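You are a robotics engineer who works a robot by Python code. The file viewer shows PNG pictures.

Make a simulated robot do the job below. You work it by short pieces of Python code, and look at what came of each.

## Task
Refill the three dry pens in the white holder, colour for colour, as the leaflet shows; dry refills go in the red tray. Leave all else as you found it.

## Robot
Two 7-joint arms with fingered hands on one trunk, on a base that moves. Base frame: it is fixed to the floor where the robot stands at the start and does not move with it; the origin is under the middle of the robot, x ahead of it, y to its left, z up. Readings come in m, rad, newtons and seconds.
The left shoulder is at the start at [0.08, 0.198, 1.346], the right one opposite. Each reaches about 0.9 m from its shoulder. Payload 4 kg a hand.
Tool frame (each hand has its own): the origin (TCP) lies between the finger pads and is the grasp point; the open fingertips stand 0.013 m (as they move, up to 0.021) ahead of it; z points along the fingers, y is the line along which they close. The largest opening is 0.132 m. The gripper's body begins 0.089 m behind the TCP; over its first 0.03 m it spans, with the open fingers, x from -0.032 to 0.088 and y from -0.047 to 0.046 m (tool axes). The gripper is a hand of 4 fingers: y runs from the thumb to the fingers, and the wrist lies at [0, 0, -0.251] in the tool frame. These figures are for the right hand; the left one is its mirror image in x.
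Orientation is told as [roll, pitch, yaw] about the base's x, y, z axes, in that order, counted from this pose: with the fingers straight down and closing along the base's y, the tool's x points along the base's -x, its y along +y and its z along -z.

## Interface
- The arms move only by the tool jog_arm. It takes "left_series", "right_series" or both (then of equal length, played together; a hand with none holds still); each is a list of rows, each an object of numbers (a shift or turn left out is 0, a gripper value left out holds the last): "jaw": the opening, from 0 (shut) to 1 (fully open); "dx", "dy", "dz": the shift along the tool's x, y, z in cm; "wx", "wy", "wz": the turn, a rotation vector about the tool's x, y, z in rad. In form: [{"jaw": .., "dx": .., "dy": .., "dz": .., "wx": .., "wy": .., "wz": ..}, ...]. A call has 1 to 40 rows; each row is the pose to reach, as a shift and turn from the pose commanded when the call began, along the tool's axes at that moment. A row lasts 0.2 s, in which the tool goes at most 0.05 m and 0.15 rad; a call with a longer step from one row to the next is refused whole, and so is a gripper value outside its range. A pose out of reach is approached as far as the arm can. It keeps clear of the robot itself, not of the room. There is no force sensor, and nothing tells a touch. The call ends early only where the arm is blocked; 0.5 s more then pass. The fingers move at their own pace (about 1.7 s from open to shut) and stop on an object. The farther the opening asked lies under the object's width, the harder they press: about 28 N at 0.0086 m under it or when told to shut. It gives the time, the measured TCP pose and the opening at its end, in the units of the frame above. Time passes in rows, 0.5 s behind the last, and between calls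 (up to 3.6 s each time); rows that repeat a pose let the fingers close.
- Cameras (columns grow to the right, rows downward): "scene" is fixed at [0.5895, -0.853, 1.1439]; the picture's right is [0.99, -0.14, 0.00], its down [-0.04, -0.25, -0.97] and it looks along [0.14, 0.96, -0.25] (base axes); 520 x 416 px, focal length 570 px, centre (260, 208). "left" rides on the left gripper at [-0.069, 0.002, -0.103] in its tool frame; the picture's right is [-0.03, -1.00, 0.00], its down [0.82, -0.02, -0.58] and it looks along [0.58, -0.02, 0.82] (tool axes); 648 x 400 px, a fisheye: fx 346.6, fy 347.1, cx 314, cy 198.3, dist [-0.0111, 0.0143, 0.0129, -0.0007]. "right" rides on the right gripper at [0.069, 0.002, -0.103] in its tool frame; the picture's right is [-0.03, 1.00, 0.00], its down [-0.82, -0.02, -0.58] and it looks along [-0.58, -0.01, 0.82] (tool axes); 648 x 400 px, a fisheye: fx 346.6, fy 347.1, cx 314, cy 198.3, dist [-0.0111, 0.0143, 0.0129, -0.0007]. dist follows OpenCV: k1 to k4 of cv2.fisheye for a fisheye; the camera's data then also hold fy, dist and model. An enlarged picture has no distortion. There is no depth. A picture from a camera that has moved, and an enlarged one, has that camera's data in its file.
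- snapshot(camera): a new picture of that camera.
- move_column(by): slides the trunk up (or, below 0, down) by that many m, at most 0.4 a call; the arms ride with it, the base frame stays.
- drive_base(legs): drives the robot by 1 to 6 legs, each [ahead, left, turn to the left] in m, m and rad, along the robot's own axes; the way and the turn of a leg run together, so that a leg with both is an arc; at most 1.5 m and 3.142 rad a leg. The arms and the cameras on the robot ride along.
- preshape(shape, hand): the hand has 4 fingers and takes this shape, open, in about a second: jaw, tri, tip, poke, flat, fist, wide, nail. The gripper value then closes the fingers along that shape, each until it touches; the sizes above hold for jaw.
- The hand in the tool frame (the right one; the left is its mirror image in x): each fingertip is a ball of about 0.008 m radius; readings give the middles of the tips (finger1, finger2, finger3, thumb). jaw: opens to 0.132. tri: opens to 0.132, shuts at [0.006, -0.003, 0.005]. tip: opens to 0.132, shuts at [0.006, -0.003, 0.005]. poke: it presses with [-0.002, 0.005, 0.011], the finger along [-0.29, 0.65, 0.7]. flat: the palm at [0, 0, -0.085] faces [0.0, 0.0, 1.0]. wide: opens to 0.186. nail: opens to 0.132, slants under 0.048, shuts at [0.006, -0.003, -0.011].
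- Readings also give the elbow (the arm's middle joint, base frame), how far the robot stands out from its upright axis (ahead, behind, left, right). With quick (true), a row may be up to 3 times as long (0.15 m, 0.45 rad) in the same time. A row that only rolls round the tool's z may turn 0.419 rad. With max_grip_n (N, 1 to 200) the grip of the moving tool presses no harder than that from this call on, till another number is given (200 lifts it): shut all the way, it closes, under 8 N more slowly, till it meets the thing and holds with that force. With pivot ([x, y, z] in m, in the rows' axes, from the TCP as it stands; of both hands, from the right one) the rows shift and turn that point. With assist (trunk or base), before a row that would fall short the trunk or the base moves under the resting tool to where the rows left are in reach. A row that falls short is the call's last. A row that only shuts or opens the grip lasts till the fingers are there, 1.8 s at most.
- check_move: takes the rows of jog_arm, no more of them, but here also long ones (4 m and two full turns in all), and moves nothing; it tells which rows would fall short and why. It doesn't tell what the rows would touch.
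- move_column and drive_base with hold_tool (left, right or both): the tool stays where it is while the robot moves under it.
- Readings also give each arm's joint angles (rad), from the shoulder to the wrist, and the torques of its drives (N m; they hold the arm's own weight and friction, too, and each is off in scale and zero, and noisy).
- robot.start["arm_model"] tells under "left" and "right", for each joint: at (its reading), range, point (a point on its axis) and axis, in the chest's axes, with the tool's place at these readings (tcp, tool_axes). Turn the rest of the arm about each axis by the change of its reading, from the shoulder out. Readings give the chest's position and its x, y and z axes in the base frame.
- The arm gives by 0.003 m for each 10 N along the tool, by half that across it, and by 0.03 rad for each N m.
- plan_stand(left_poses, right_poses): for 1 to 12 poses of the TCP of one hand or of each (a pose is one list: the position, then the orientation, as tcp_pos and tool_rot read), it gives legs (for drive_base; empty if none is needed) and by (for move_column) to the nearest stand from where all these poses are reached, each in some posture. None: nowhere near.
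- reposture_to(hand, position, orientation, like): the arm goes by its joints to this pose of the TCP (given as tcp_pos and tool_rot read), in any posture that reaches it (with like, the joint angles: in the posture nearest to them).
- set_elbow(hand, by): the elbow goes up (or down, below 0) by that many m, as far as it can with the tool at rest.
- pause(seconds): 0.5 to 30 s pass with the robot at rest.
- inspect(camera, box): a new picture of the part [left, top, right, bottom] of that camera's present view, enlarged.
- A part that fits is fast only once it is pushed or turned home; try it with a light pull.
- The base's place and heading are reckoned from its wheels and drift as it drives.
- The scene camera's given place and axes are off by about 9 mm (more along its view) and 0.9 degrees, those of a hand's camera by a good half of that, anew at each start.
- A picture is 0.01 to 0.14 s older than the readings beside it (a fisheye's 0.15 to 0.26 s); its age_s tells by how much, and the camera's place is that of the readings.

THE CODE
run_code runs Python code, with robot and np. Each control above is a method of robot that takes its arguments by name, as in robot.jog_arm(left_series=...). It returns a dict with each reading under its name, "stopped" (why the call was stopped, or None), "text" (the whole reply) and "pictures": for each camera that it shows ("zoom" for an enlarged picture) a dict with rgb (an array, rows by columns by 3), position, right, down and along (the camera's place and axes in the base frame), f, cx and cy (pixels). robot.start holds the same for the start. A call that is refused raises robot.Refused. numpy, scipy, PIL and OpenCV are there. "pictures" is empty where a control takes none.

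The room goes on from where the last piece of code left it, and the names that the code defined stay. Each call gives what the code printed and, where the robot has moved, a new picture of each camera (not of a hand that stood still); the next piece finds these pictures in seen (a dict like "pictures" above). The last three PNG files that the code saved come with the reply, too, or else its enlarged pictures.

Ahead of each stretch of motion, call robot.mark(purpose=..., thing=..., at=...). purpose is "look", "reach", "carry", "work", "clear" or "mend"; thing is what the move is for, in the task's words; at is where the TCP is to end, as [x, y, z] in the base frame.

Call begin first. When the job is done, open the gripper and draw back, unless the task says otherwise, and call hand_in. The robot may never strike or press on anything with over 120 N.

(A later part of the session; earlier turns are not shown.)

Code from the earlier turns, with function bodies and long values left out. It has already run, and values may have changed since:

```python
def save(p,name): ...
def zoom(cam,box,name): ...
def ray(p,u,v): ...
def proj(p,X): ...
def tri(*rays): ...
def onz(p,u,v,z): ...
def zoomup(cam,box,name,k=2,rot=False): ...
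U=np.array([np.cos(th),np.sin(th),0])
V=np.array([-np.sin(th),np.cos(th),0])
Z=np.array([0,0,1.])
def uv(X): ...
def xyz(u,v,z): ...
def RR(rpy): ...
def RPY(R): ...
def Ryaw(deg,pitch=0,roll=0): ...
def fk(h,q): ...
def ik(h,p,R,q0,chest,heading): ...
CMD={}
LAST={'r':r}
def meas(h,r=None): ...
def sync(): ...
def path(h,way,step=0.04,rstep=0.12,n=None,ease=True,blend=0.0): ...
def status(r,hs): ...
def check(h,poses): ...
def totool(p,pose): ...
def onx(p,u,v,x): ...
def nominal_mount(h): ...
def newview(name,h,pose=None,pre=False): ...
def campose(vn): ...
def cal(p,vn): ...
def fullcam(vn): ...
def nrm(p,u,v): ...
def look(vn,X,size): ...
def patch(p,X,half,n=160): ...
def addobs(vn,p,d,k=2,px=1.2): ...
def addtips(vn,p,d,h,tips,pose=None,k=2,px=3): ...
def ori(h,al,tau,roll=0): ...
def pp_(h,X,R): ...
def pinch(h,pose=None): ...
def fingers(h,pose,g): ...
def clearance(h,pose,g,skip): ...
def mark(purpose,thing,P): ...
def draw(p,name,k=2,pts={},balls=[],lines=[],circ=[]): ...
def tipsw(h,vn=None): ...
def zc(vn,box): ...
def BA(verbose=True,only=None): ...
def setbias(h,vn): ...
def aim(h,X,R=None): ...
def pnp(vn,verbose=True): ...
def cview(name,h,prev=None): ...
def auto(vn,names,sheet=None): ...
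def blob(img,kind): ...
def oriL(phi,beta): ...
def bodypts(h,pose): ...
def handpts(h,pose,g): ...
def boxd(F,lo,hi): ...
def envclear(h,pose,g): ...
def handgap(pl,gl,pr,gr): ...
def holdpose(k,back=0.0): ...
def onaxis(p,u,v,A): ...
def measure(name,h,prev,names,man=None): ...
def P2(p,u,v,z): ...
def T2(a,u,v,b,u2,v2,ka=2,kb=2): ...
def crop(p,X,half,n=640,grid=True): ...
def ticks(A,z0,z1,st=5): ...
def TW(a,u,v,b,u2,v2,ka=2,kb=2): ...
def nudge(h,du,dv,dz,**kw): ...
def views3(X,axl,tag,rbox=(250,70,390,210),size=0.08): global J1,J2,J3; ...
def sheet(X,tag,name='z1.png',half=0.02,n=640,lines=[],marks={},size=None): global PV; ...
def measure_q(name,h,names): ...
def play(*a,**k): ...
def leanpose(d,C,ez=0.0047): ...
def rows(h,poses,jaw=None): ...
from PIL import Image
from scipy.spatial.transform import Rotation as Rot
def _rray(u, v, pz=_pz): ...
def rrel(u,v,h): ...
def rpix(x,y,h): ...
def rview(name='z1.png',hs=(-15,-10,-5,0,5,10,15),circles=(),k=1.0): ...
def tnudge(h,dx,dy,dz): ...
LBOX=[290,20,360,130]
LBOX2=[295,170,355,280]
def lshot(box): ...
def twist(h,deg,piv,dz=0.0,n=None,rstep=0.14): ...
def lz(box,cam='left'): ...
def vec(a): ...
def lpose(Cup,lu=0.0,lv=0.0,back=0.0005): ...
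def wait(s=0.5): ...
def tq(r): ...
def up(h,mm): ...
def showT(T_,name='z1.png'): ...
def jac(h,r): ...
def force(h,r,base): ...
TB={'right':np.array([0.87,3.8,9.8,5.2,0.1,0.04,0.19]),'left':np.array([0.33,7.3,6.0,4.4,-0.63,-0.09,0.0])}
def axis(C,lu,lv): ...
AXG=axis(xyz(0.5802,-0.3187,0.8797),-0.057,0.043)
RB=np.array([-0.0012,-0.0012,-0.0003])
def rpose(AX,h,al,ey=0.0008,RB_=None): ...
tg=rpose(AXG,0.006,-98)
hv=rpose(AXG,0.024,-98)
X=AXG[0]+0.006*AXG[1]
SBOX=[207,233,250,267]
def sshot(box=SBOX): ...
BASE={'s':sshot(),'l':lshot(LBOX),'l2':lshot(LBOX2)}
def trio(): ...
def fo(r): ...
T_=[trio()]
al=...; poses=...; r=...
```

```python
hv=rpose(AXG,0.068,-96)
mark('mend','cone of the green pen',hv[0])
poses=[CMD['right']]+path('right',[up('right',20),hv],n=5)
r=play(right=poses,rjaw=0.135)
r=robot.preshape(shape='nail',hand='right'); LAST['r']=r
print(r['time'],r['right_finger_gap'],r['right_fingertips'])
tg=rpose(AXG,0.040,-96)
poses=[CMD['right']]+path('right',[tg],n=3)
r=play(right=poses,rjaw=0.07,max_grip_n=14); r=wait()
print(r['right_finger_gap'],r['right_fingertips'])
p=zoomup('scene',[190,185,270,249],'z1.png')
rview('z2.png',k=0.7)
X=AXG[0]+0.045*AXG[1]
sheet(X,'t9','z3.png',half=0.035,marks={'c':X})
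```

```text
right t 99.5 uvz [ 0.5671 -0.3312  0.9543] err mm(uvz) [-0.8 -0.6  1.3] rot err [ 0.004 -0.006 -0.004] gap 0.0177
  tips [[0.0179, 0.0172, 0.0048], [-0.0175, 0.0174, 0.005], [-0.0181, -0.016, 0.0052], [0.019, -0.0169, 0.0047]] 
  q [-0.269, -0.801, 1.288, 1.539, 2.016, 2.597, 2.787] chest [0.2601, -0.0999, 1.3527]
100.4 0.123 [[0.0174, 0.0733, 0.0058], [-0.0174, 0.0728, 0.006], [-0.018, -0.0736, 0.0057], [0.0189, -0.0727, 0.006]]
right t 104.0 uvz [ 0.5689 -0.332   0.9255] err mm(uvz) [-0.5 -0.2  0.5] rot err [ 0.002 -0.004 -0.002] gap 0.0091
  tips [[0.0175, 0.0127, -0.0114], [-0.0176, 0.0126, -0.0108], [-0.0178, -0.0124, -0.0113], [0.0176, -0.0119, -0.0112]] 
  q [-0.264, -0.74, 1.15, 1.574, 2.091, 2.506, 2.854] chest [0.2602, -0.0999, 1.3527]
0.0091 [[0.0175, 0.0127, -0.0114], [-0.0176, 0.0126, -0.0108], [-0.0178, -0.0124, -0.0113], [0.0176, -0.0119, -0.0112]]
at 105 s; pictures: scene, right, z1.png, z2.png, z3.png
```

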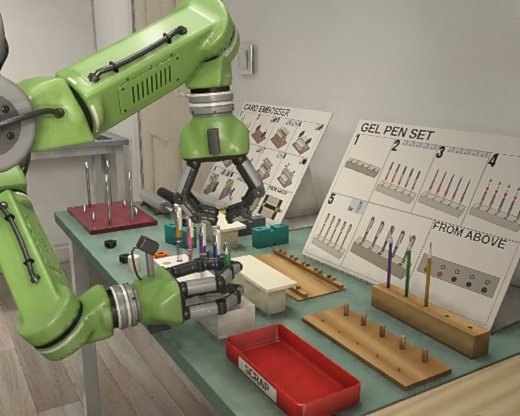

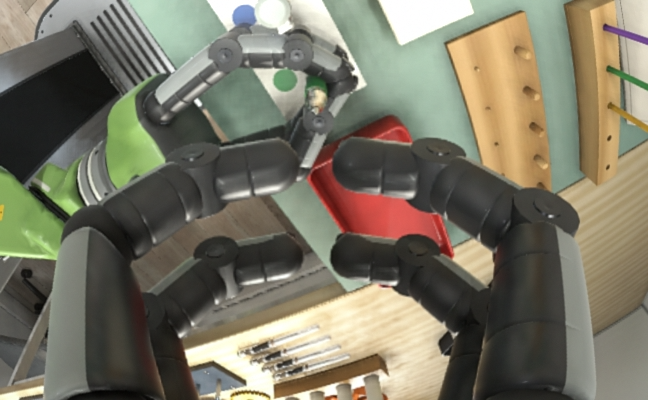

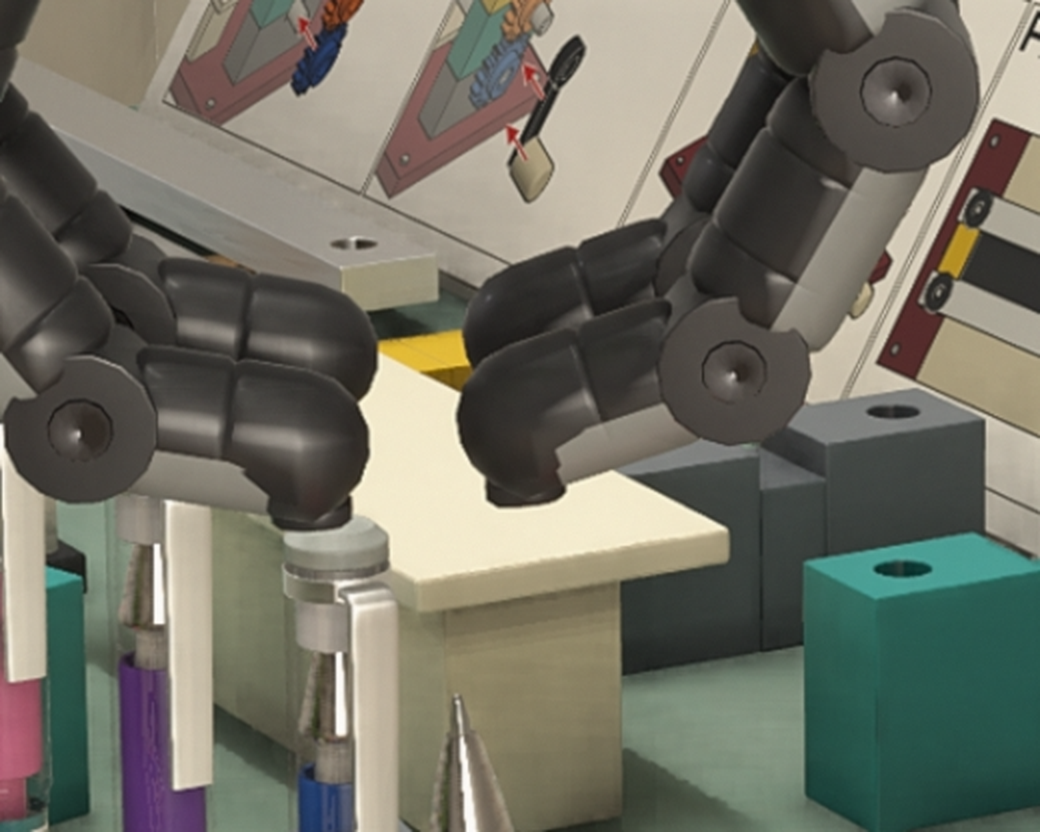

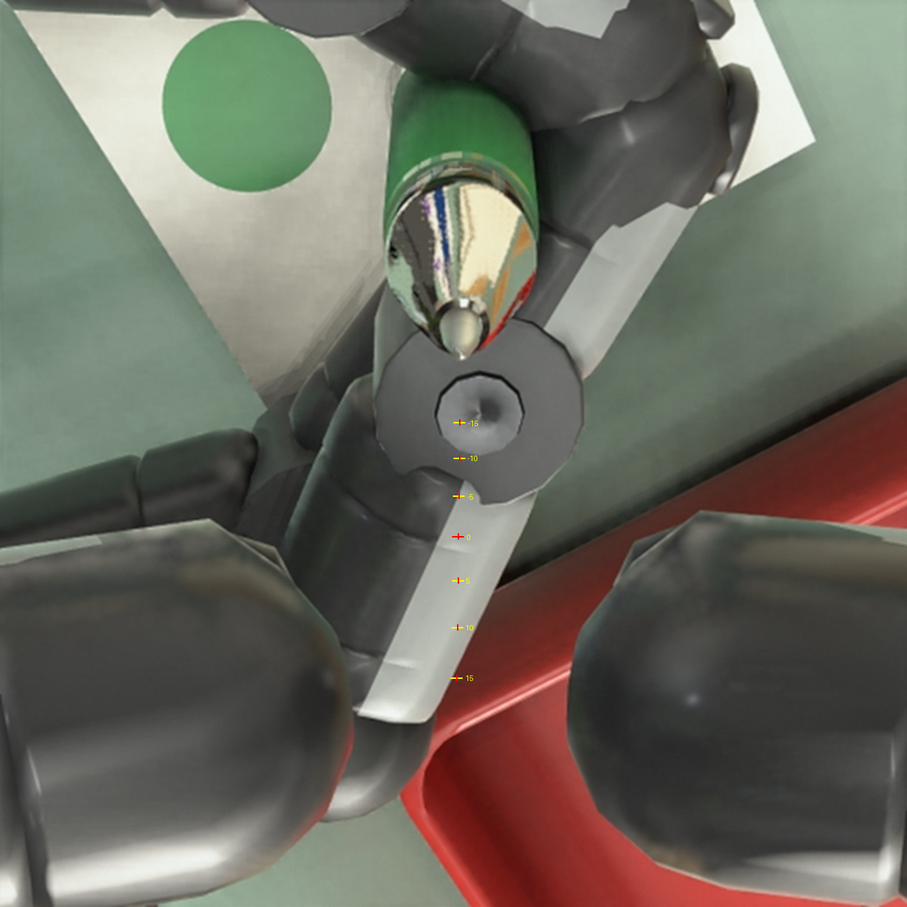

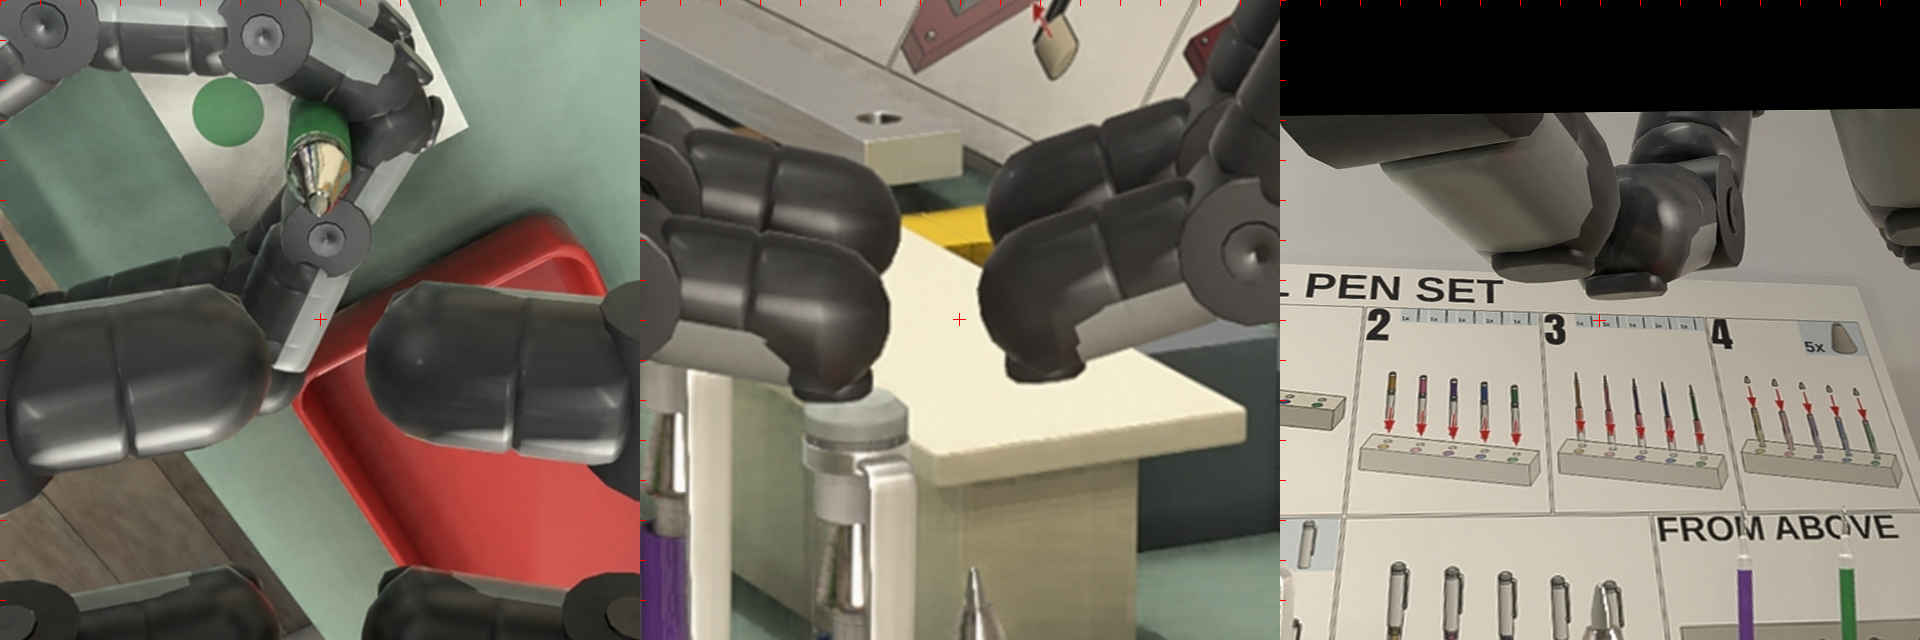

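```python
HN=-0.0074
tg=rpose(AXG,HN,-96,ey=0.0003)
poses=path('right',[tg],n=5)
check('right',poses)
mark('reach','cone of the green pen',tg[0])
r=play(right=poses,rjaw=0.085); r=wait(); fo(r)
RBOX2=[250,110,380,190]
rview('z2.png',hs=(0,5,10,15,20,25),circles=[(7.4,4.6),(20,1.8)],k=0.7)
X=AXG[0]+0.004*AXG[1]
sheet(X,'t9','z1.png',half=0.016,marks={'c':AXG[0]})
```

```text
every row is in reach
right fingertips at the last pose, as now bent (base frame): [[0.669, -0.085, 0.889], [0.664, -0.12, 0.889], [0.639, -0.118, 0.887], [0.644, -0.082, 0.887]]
right t 105.9 uvz [ 0.5723 -0.3348  0.877 ] err mm(uvz) [-0.3 -0.8 -0.8] rot err [ 0.004 -0.004 -0.004] gap 0.0105
  tips [[0.0175, 0.0127, -0.0114], [-0.0186, 0.0146, -0.0105], [-0.0188, -0.0151, -0.0107], [0.0177, -0.0128, -0.0112]] 
  q [-0.251, -0.658, 0.969, 1.569, 2.238, 2.307, 2.993] chest [0.2602, -0.0998, 1.3531]
106.4 L [-16.1   1.2  -1.2] R [ 0.  -0.4 -1.2] j7 0.17 gap 0.0105 [0.0175, 0.0127, -0.0114] [0.0177, -0.0128, -0.0112]
at 106 s; pictures: scene, right, z2.png, z1.png
```

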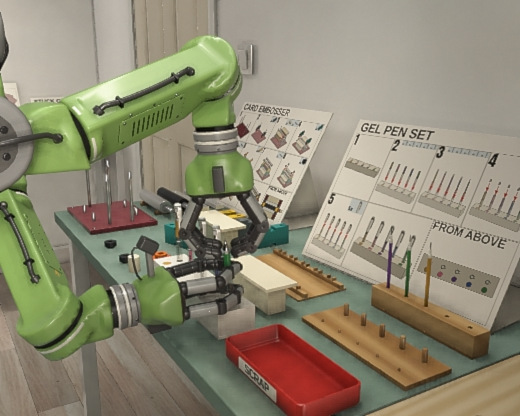

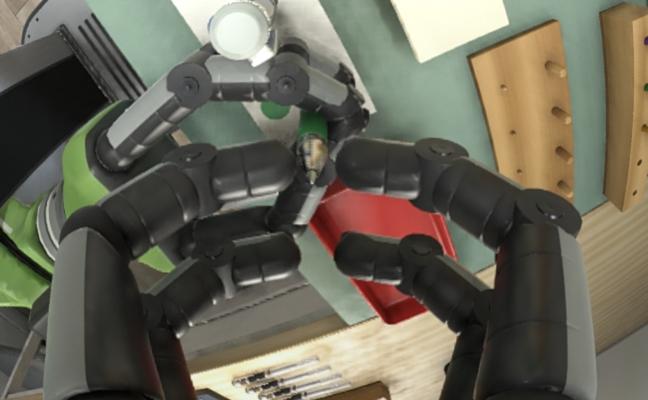

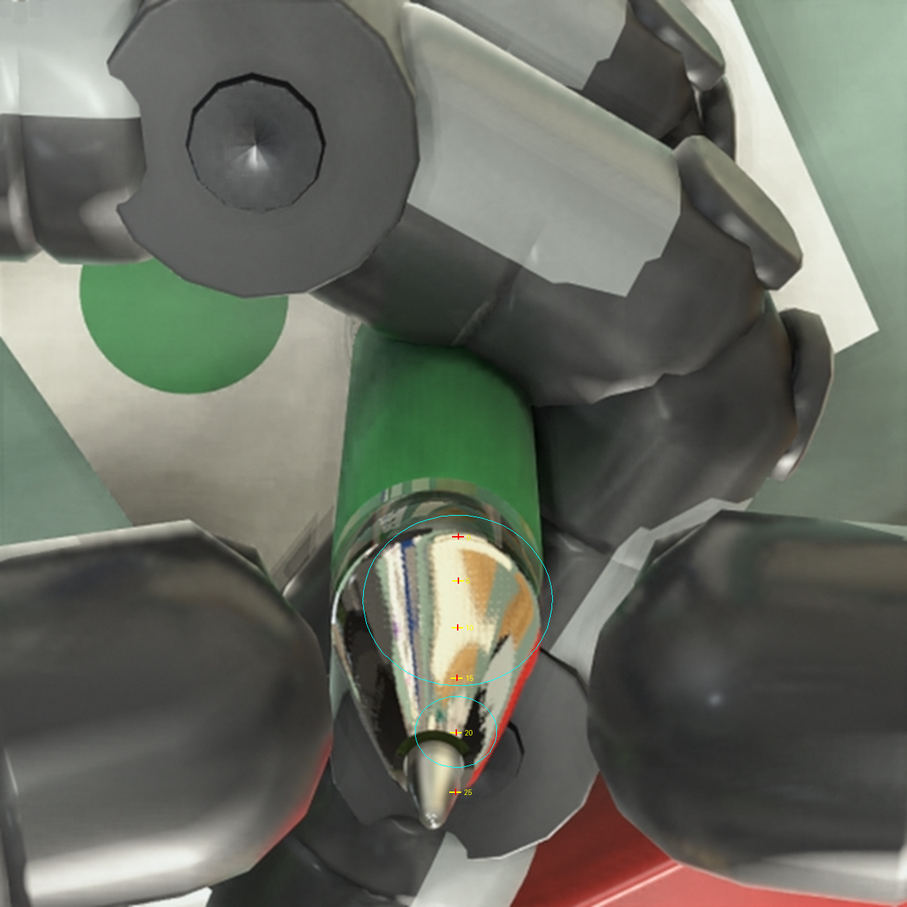

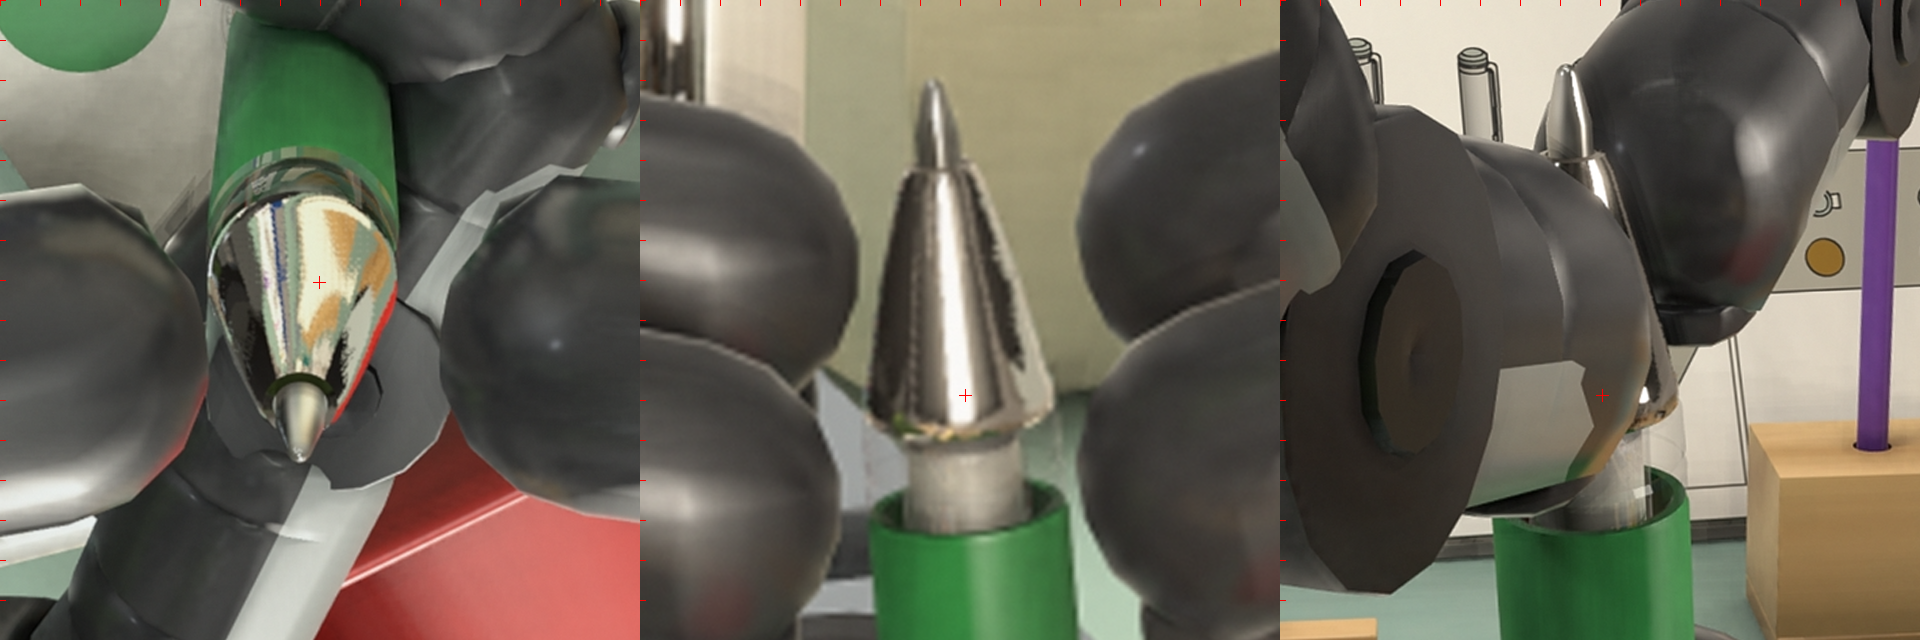

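```python
print(rrel(432/0.7,822/0.7,24.9))
RB=RB+np.array([0.0,0.0,0.0])
t1=tnudge('right',-1.3,-1.1,-0.8)
OFF=t1[0]-CMD['right'][0]
def npose(al,dh=0.0,off=None):
    P,R=rpose(AXG,HN+dh,al,ey=0.0003); return (P+(OFF if off is None else off),R)
mark('work','cone of the green pen',npose(-36)[0])
r=play(right=[t1,t1],rjaw=[0.085,0],max_grip_n=20,quiet=True); r=wait(); fo(r)
rview('z2.png',hs=(0,5,10,15,20,25),k=0.7)
sheet(X,'t9','z1.png',half=0.016,marks={'c':AXG[0]})
```

```text
[-1.55 -1.05]
108.4 L [-15.6   1.   -1.1] R [-0.9  0.3 -2.6] j7 0.13 gap 0.0004 [0.0181, 0.0098, -0.0104] [0.0185, -0.0099, -0.011]
at 108 s; pictures: scene, right, z2.png, z1.png
```

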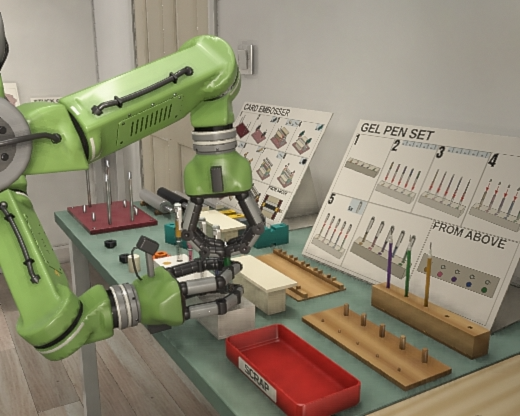

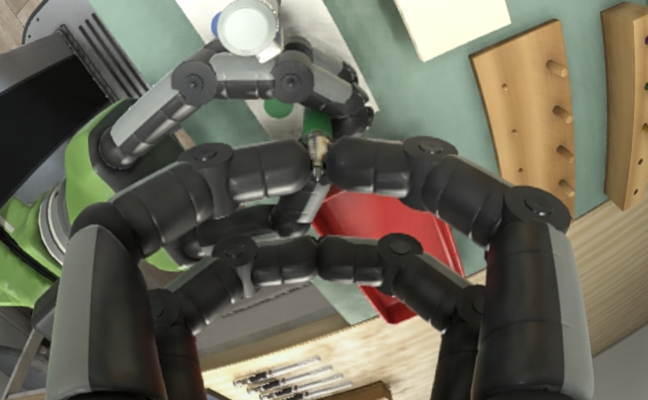

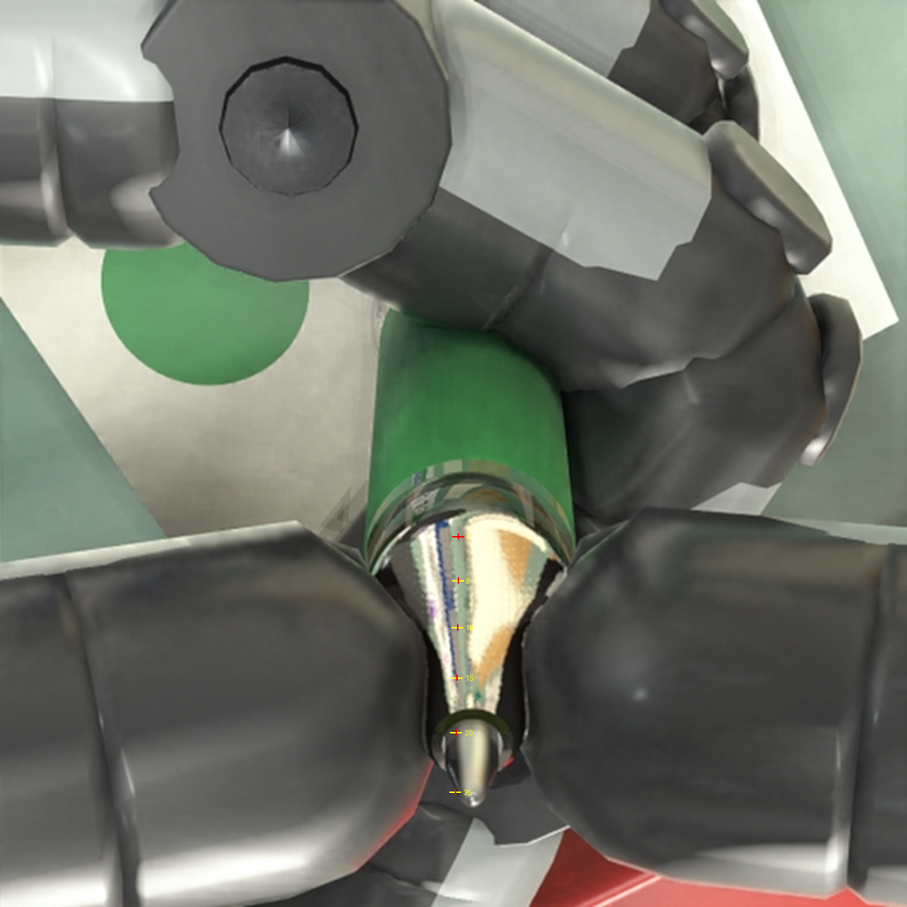

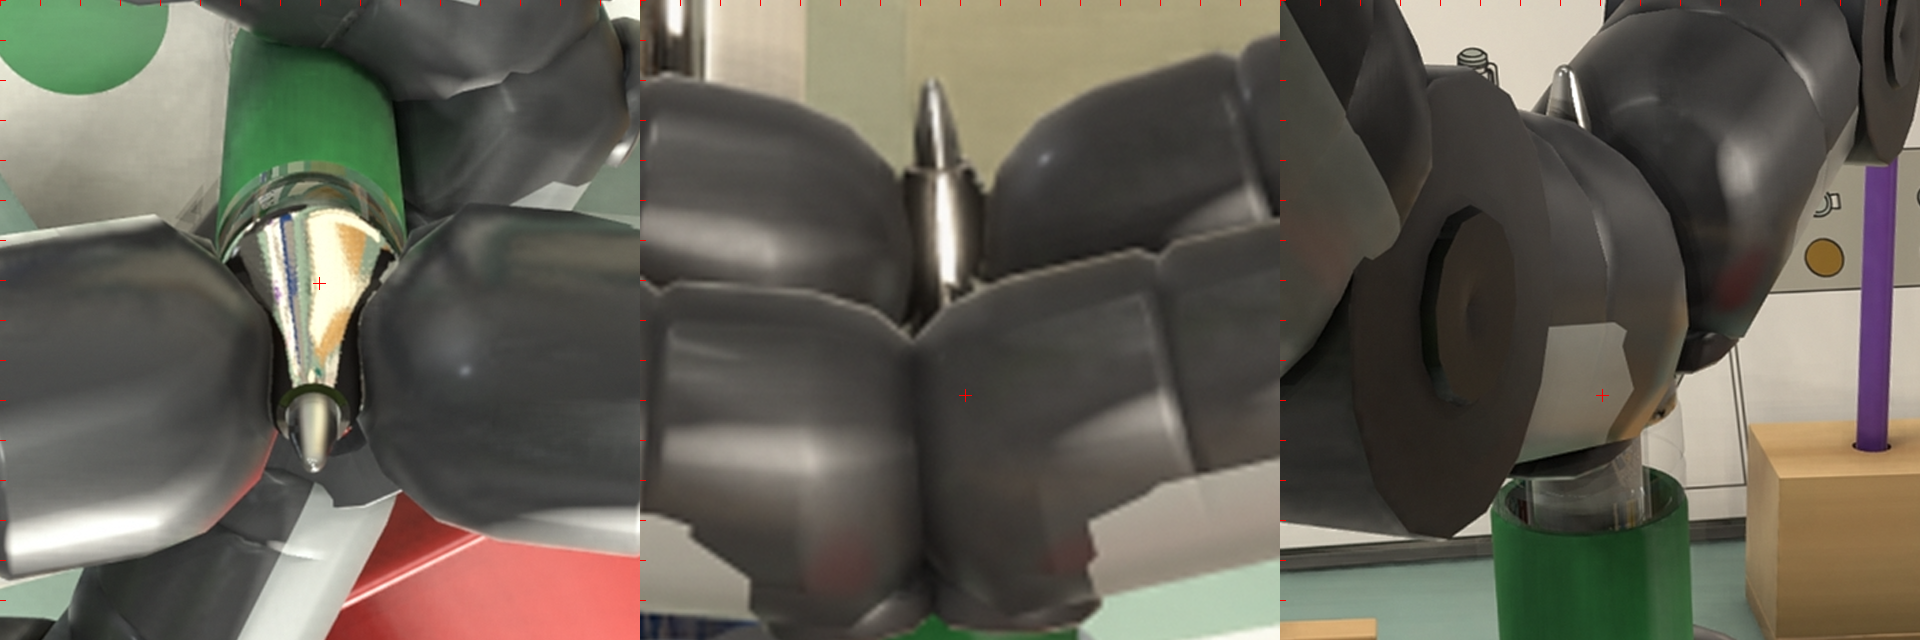

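```python
def trio():
    return [rview(None,k=0.4,hs=(10,15,20,25)).resize((480,480)),Image.fromarray(lshot(LBOX2)).resize((480,480)),Image.fromarray(lshot(LBOX)).resize((480,480))]
T_=[trio()]
al=-96
poses=[npose(al+d) for d in (4,11,19,26,30)]; al+=30
r=play(right=poses,quiet=True); r=wait(); fo(r); T_.append(trio())
showT(T_)
```

```text
110.5 L [-15.3   1.5  -1. ] R [-1.6 -2.1 -1.7] j7 0.15 gap 0.0001 [0.0181, 0.0098, -0.0104] [0.0185, -0.0099, -0.011]
at 110 s; pictures: scene, right, z1.png
```

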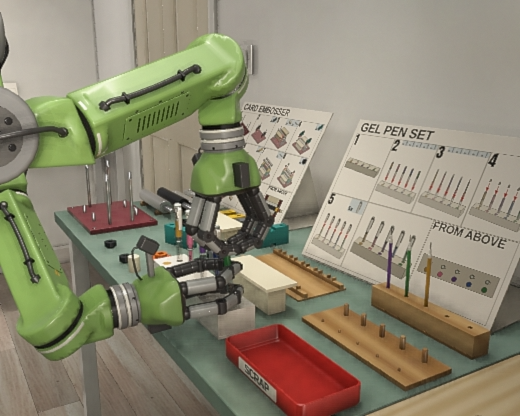

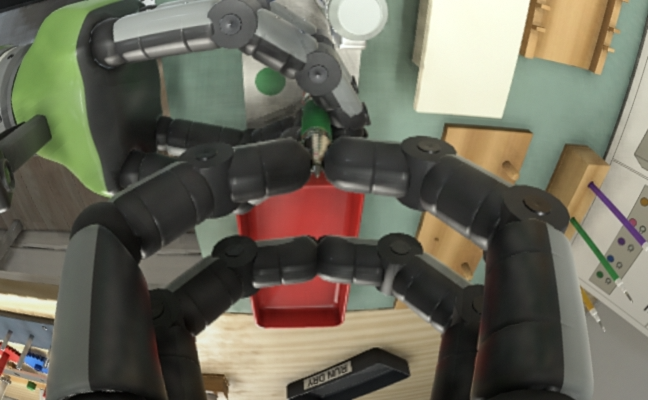

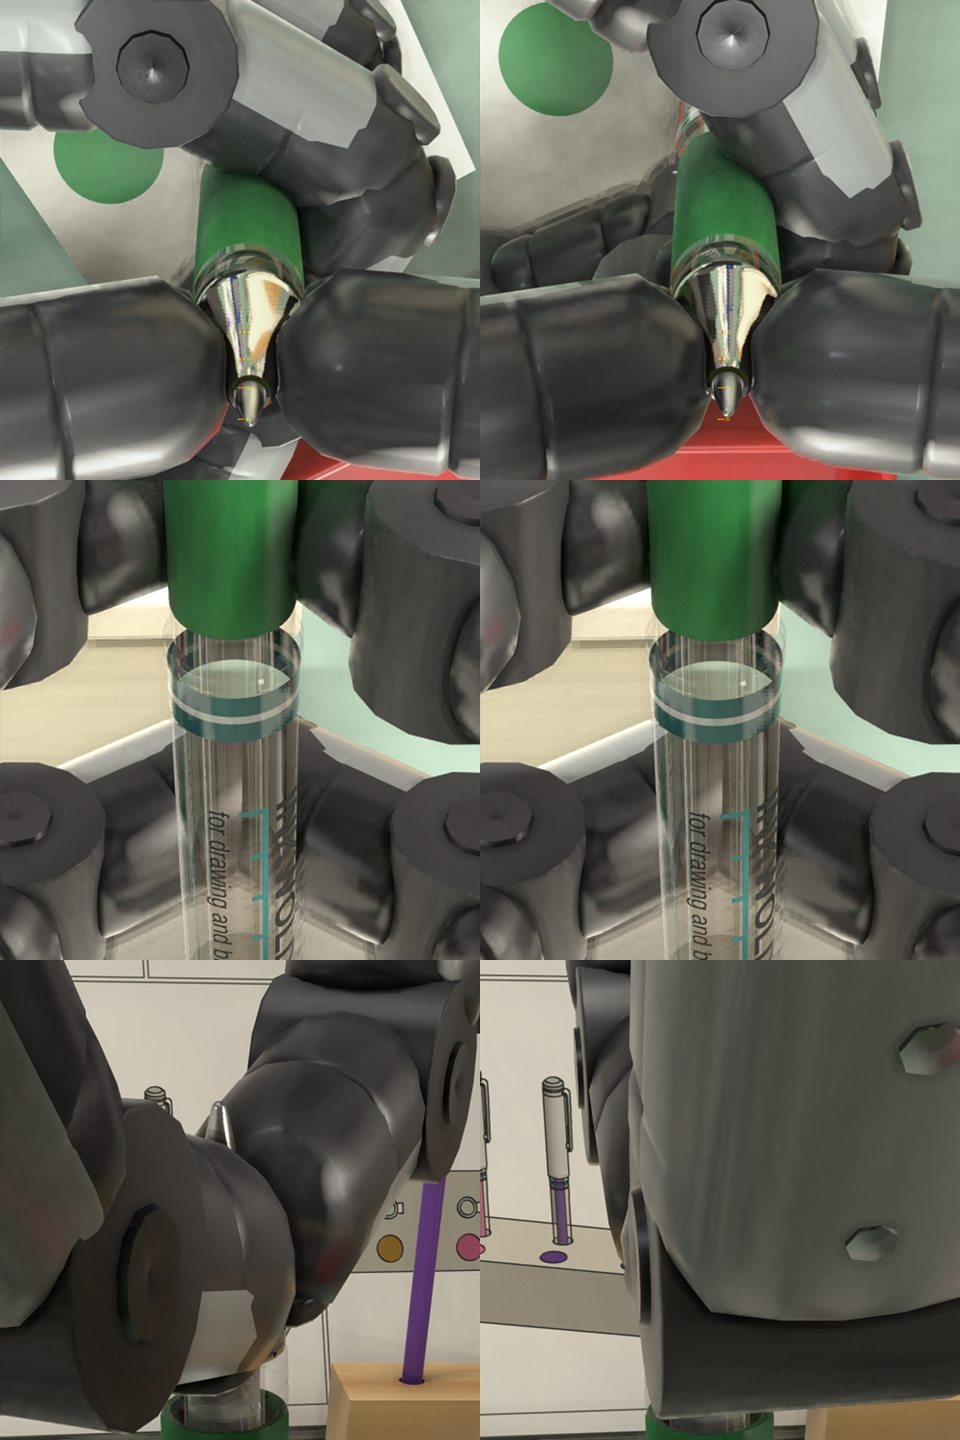

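```python
poses=[npose(al+d) for d in (5,13,21,29,37,42)]; al+=42
r=play(right=poses,quiet=True); r=wait(); fo(r); T_=[trio()]
poses=[npose(al)]+[npose(a) for a in np.linspace(al,-96,11)[1:]]
r=play(right=poses,rjaw=0.085,quiet=True); r=wait(); fo(r); T_.append(trio())
showT(T_)
s1=sshot()
Image.fromarray(np.hstack([BASE['s'],s1])).resize((1900,760),Image.LANCZOS).save('z2.png')
sheet(X,'t9','z3.png',half=0.016,marks={'c':AXG[0]})
```

```text
112.5 L [-15.8   1.8  -1. ] R [-1.6 -2.5 -2.6] j7 0.13 gap 0.0001 [0.0181, 0.0098, -0.0104] [0.0185, -0.0099, -0.011]
116.4 L [-15.5   0.9  -1.6] R [-0.2 -0.3 -1.2] j7 0.13 gap 0.0113 [0.0172, 0.0144, -0.0112] [0.0176, -0.0148, -0.011]
at 116 s; pictures: scene, right, z1.png, z2.png, z3.png
```

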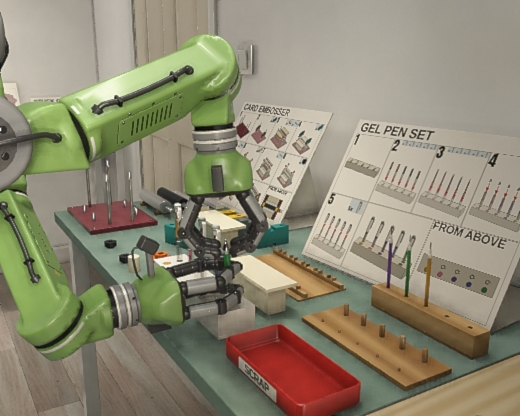

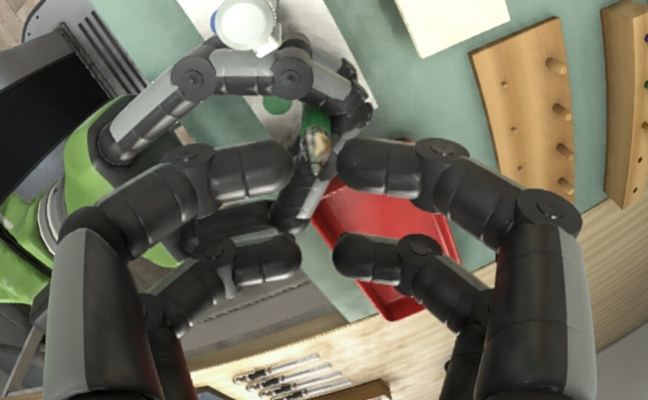

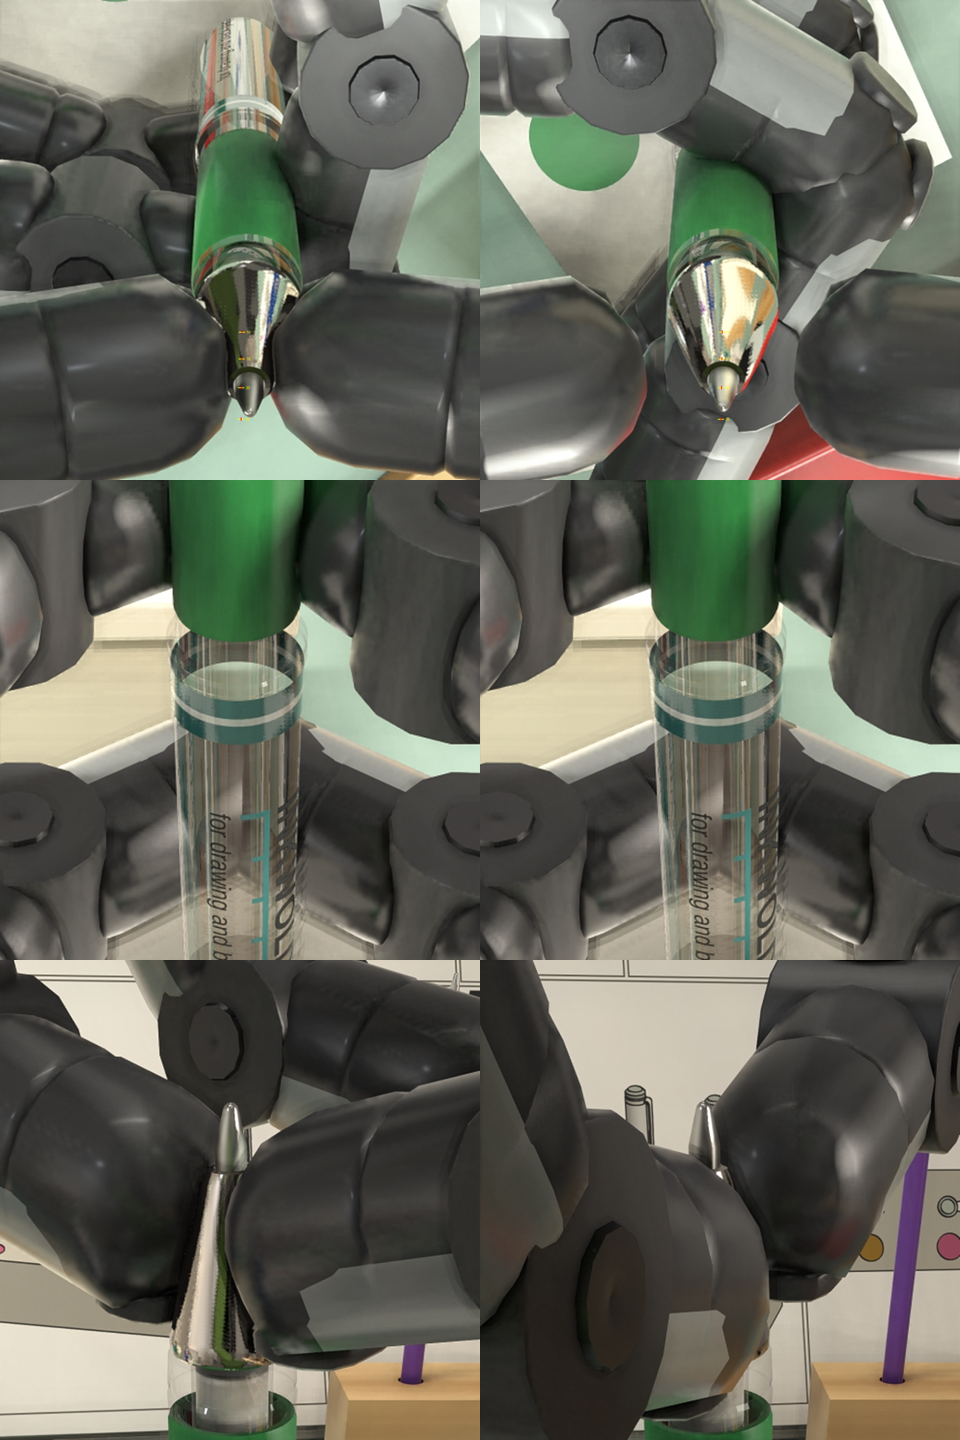

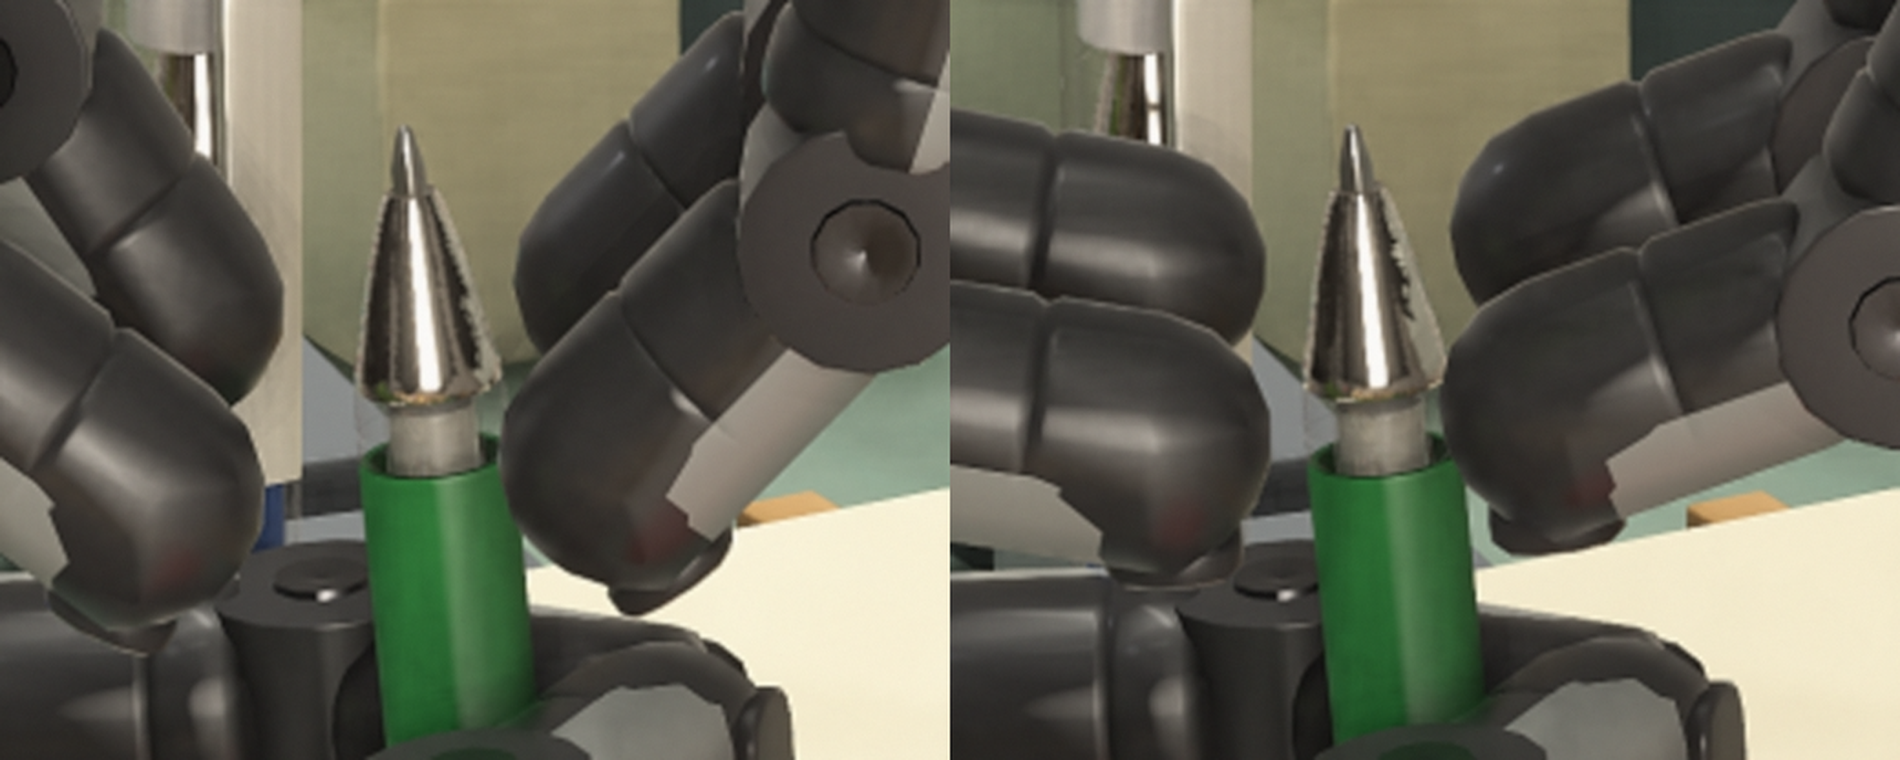

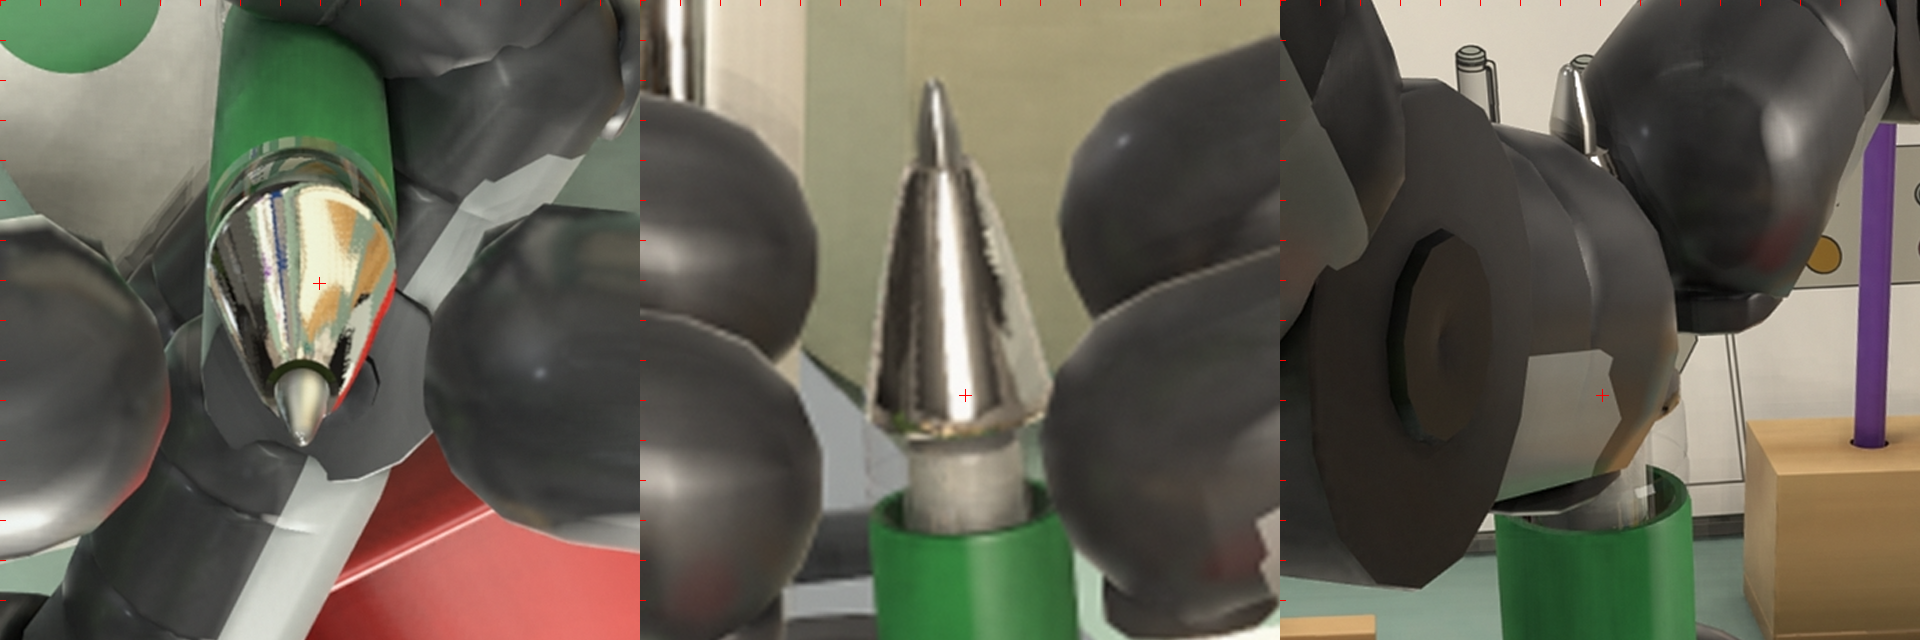

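```python
import cv2
def shift(a,b,box,rng=6):
    x0,y0,x1,y1=[int(round(v)) for v in box]
    A=cv2.cvtColor(a,cv2.COLOR_RGB2GRAY).astype(np.float32); B=cv2.cvtColor(b,cv2.COLOR_RGB2GRAY).astype(np.float32)
    res=cv2.matchTemplate(B[y0-rng:y1+rng,x0-rng:x1+rng],A[y0:y1,x0:x1],cv2.TM_CCOEFF_NORMED)
    j,i=np.unravel_index(res.argmax(),res.shape)
    def sub(m,c,p): return 0.5*(m-p)/(m-2*c+p)
    dy=j-rng+(sub(res[j-1,i],res[j,i],res[j+1,i]) if 0<j<2*rng else 0); dx=i-rng+(sub(res[j,i-1],res[j,i],res[j,i+1]) if 0<i<2*rng else 0)
    return round(float(dx),2),round(float(dy),2),round(float(res.max()),2)
k=520/950; print(s1.shape)
BX_={'tip':(385,115,425,160),'conetop':(378,178,438,205),'conebot':(365,385,475,415),'grip':(375,462,470,490)}
for n,b in BX_.items(): print(n,shift(BASE['s'],s1,np.array(b)*k))
print('px/mm',15.3*k)
a=BASE['s'][55:275,180:290]; b=s1[55:275,180:290]
Image.fromarray(np.hstack([a,b])).resize((1100,1100),Image.BICUBIC).save('z1.png')
```

```text
(416, 520, 3)
tip (-1.23, 0.49, 0.94)
conetop (-1.32, -1.76, 0.96)
conebot (-1.02, -2.22, 0.93)
grip (-1.07, -0.2, 0.97)
px/mm 8.374736842105264
at 116 s; pictures: z1.png
```

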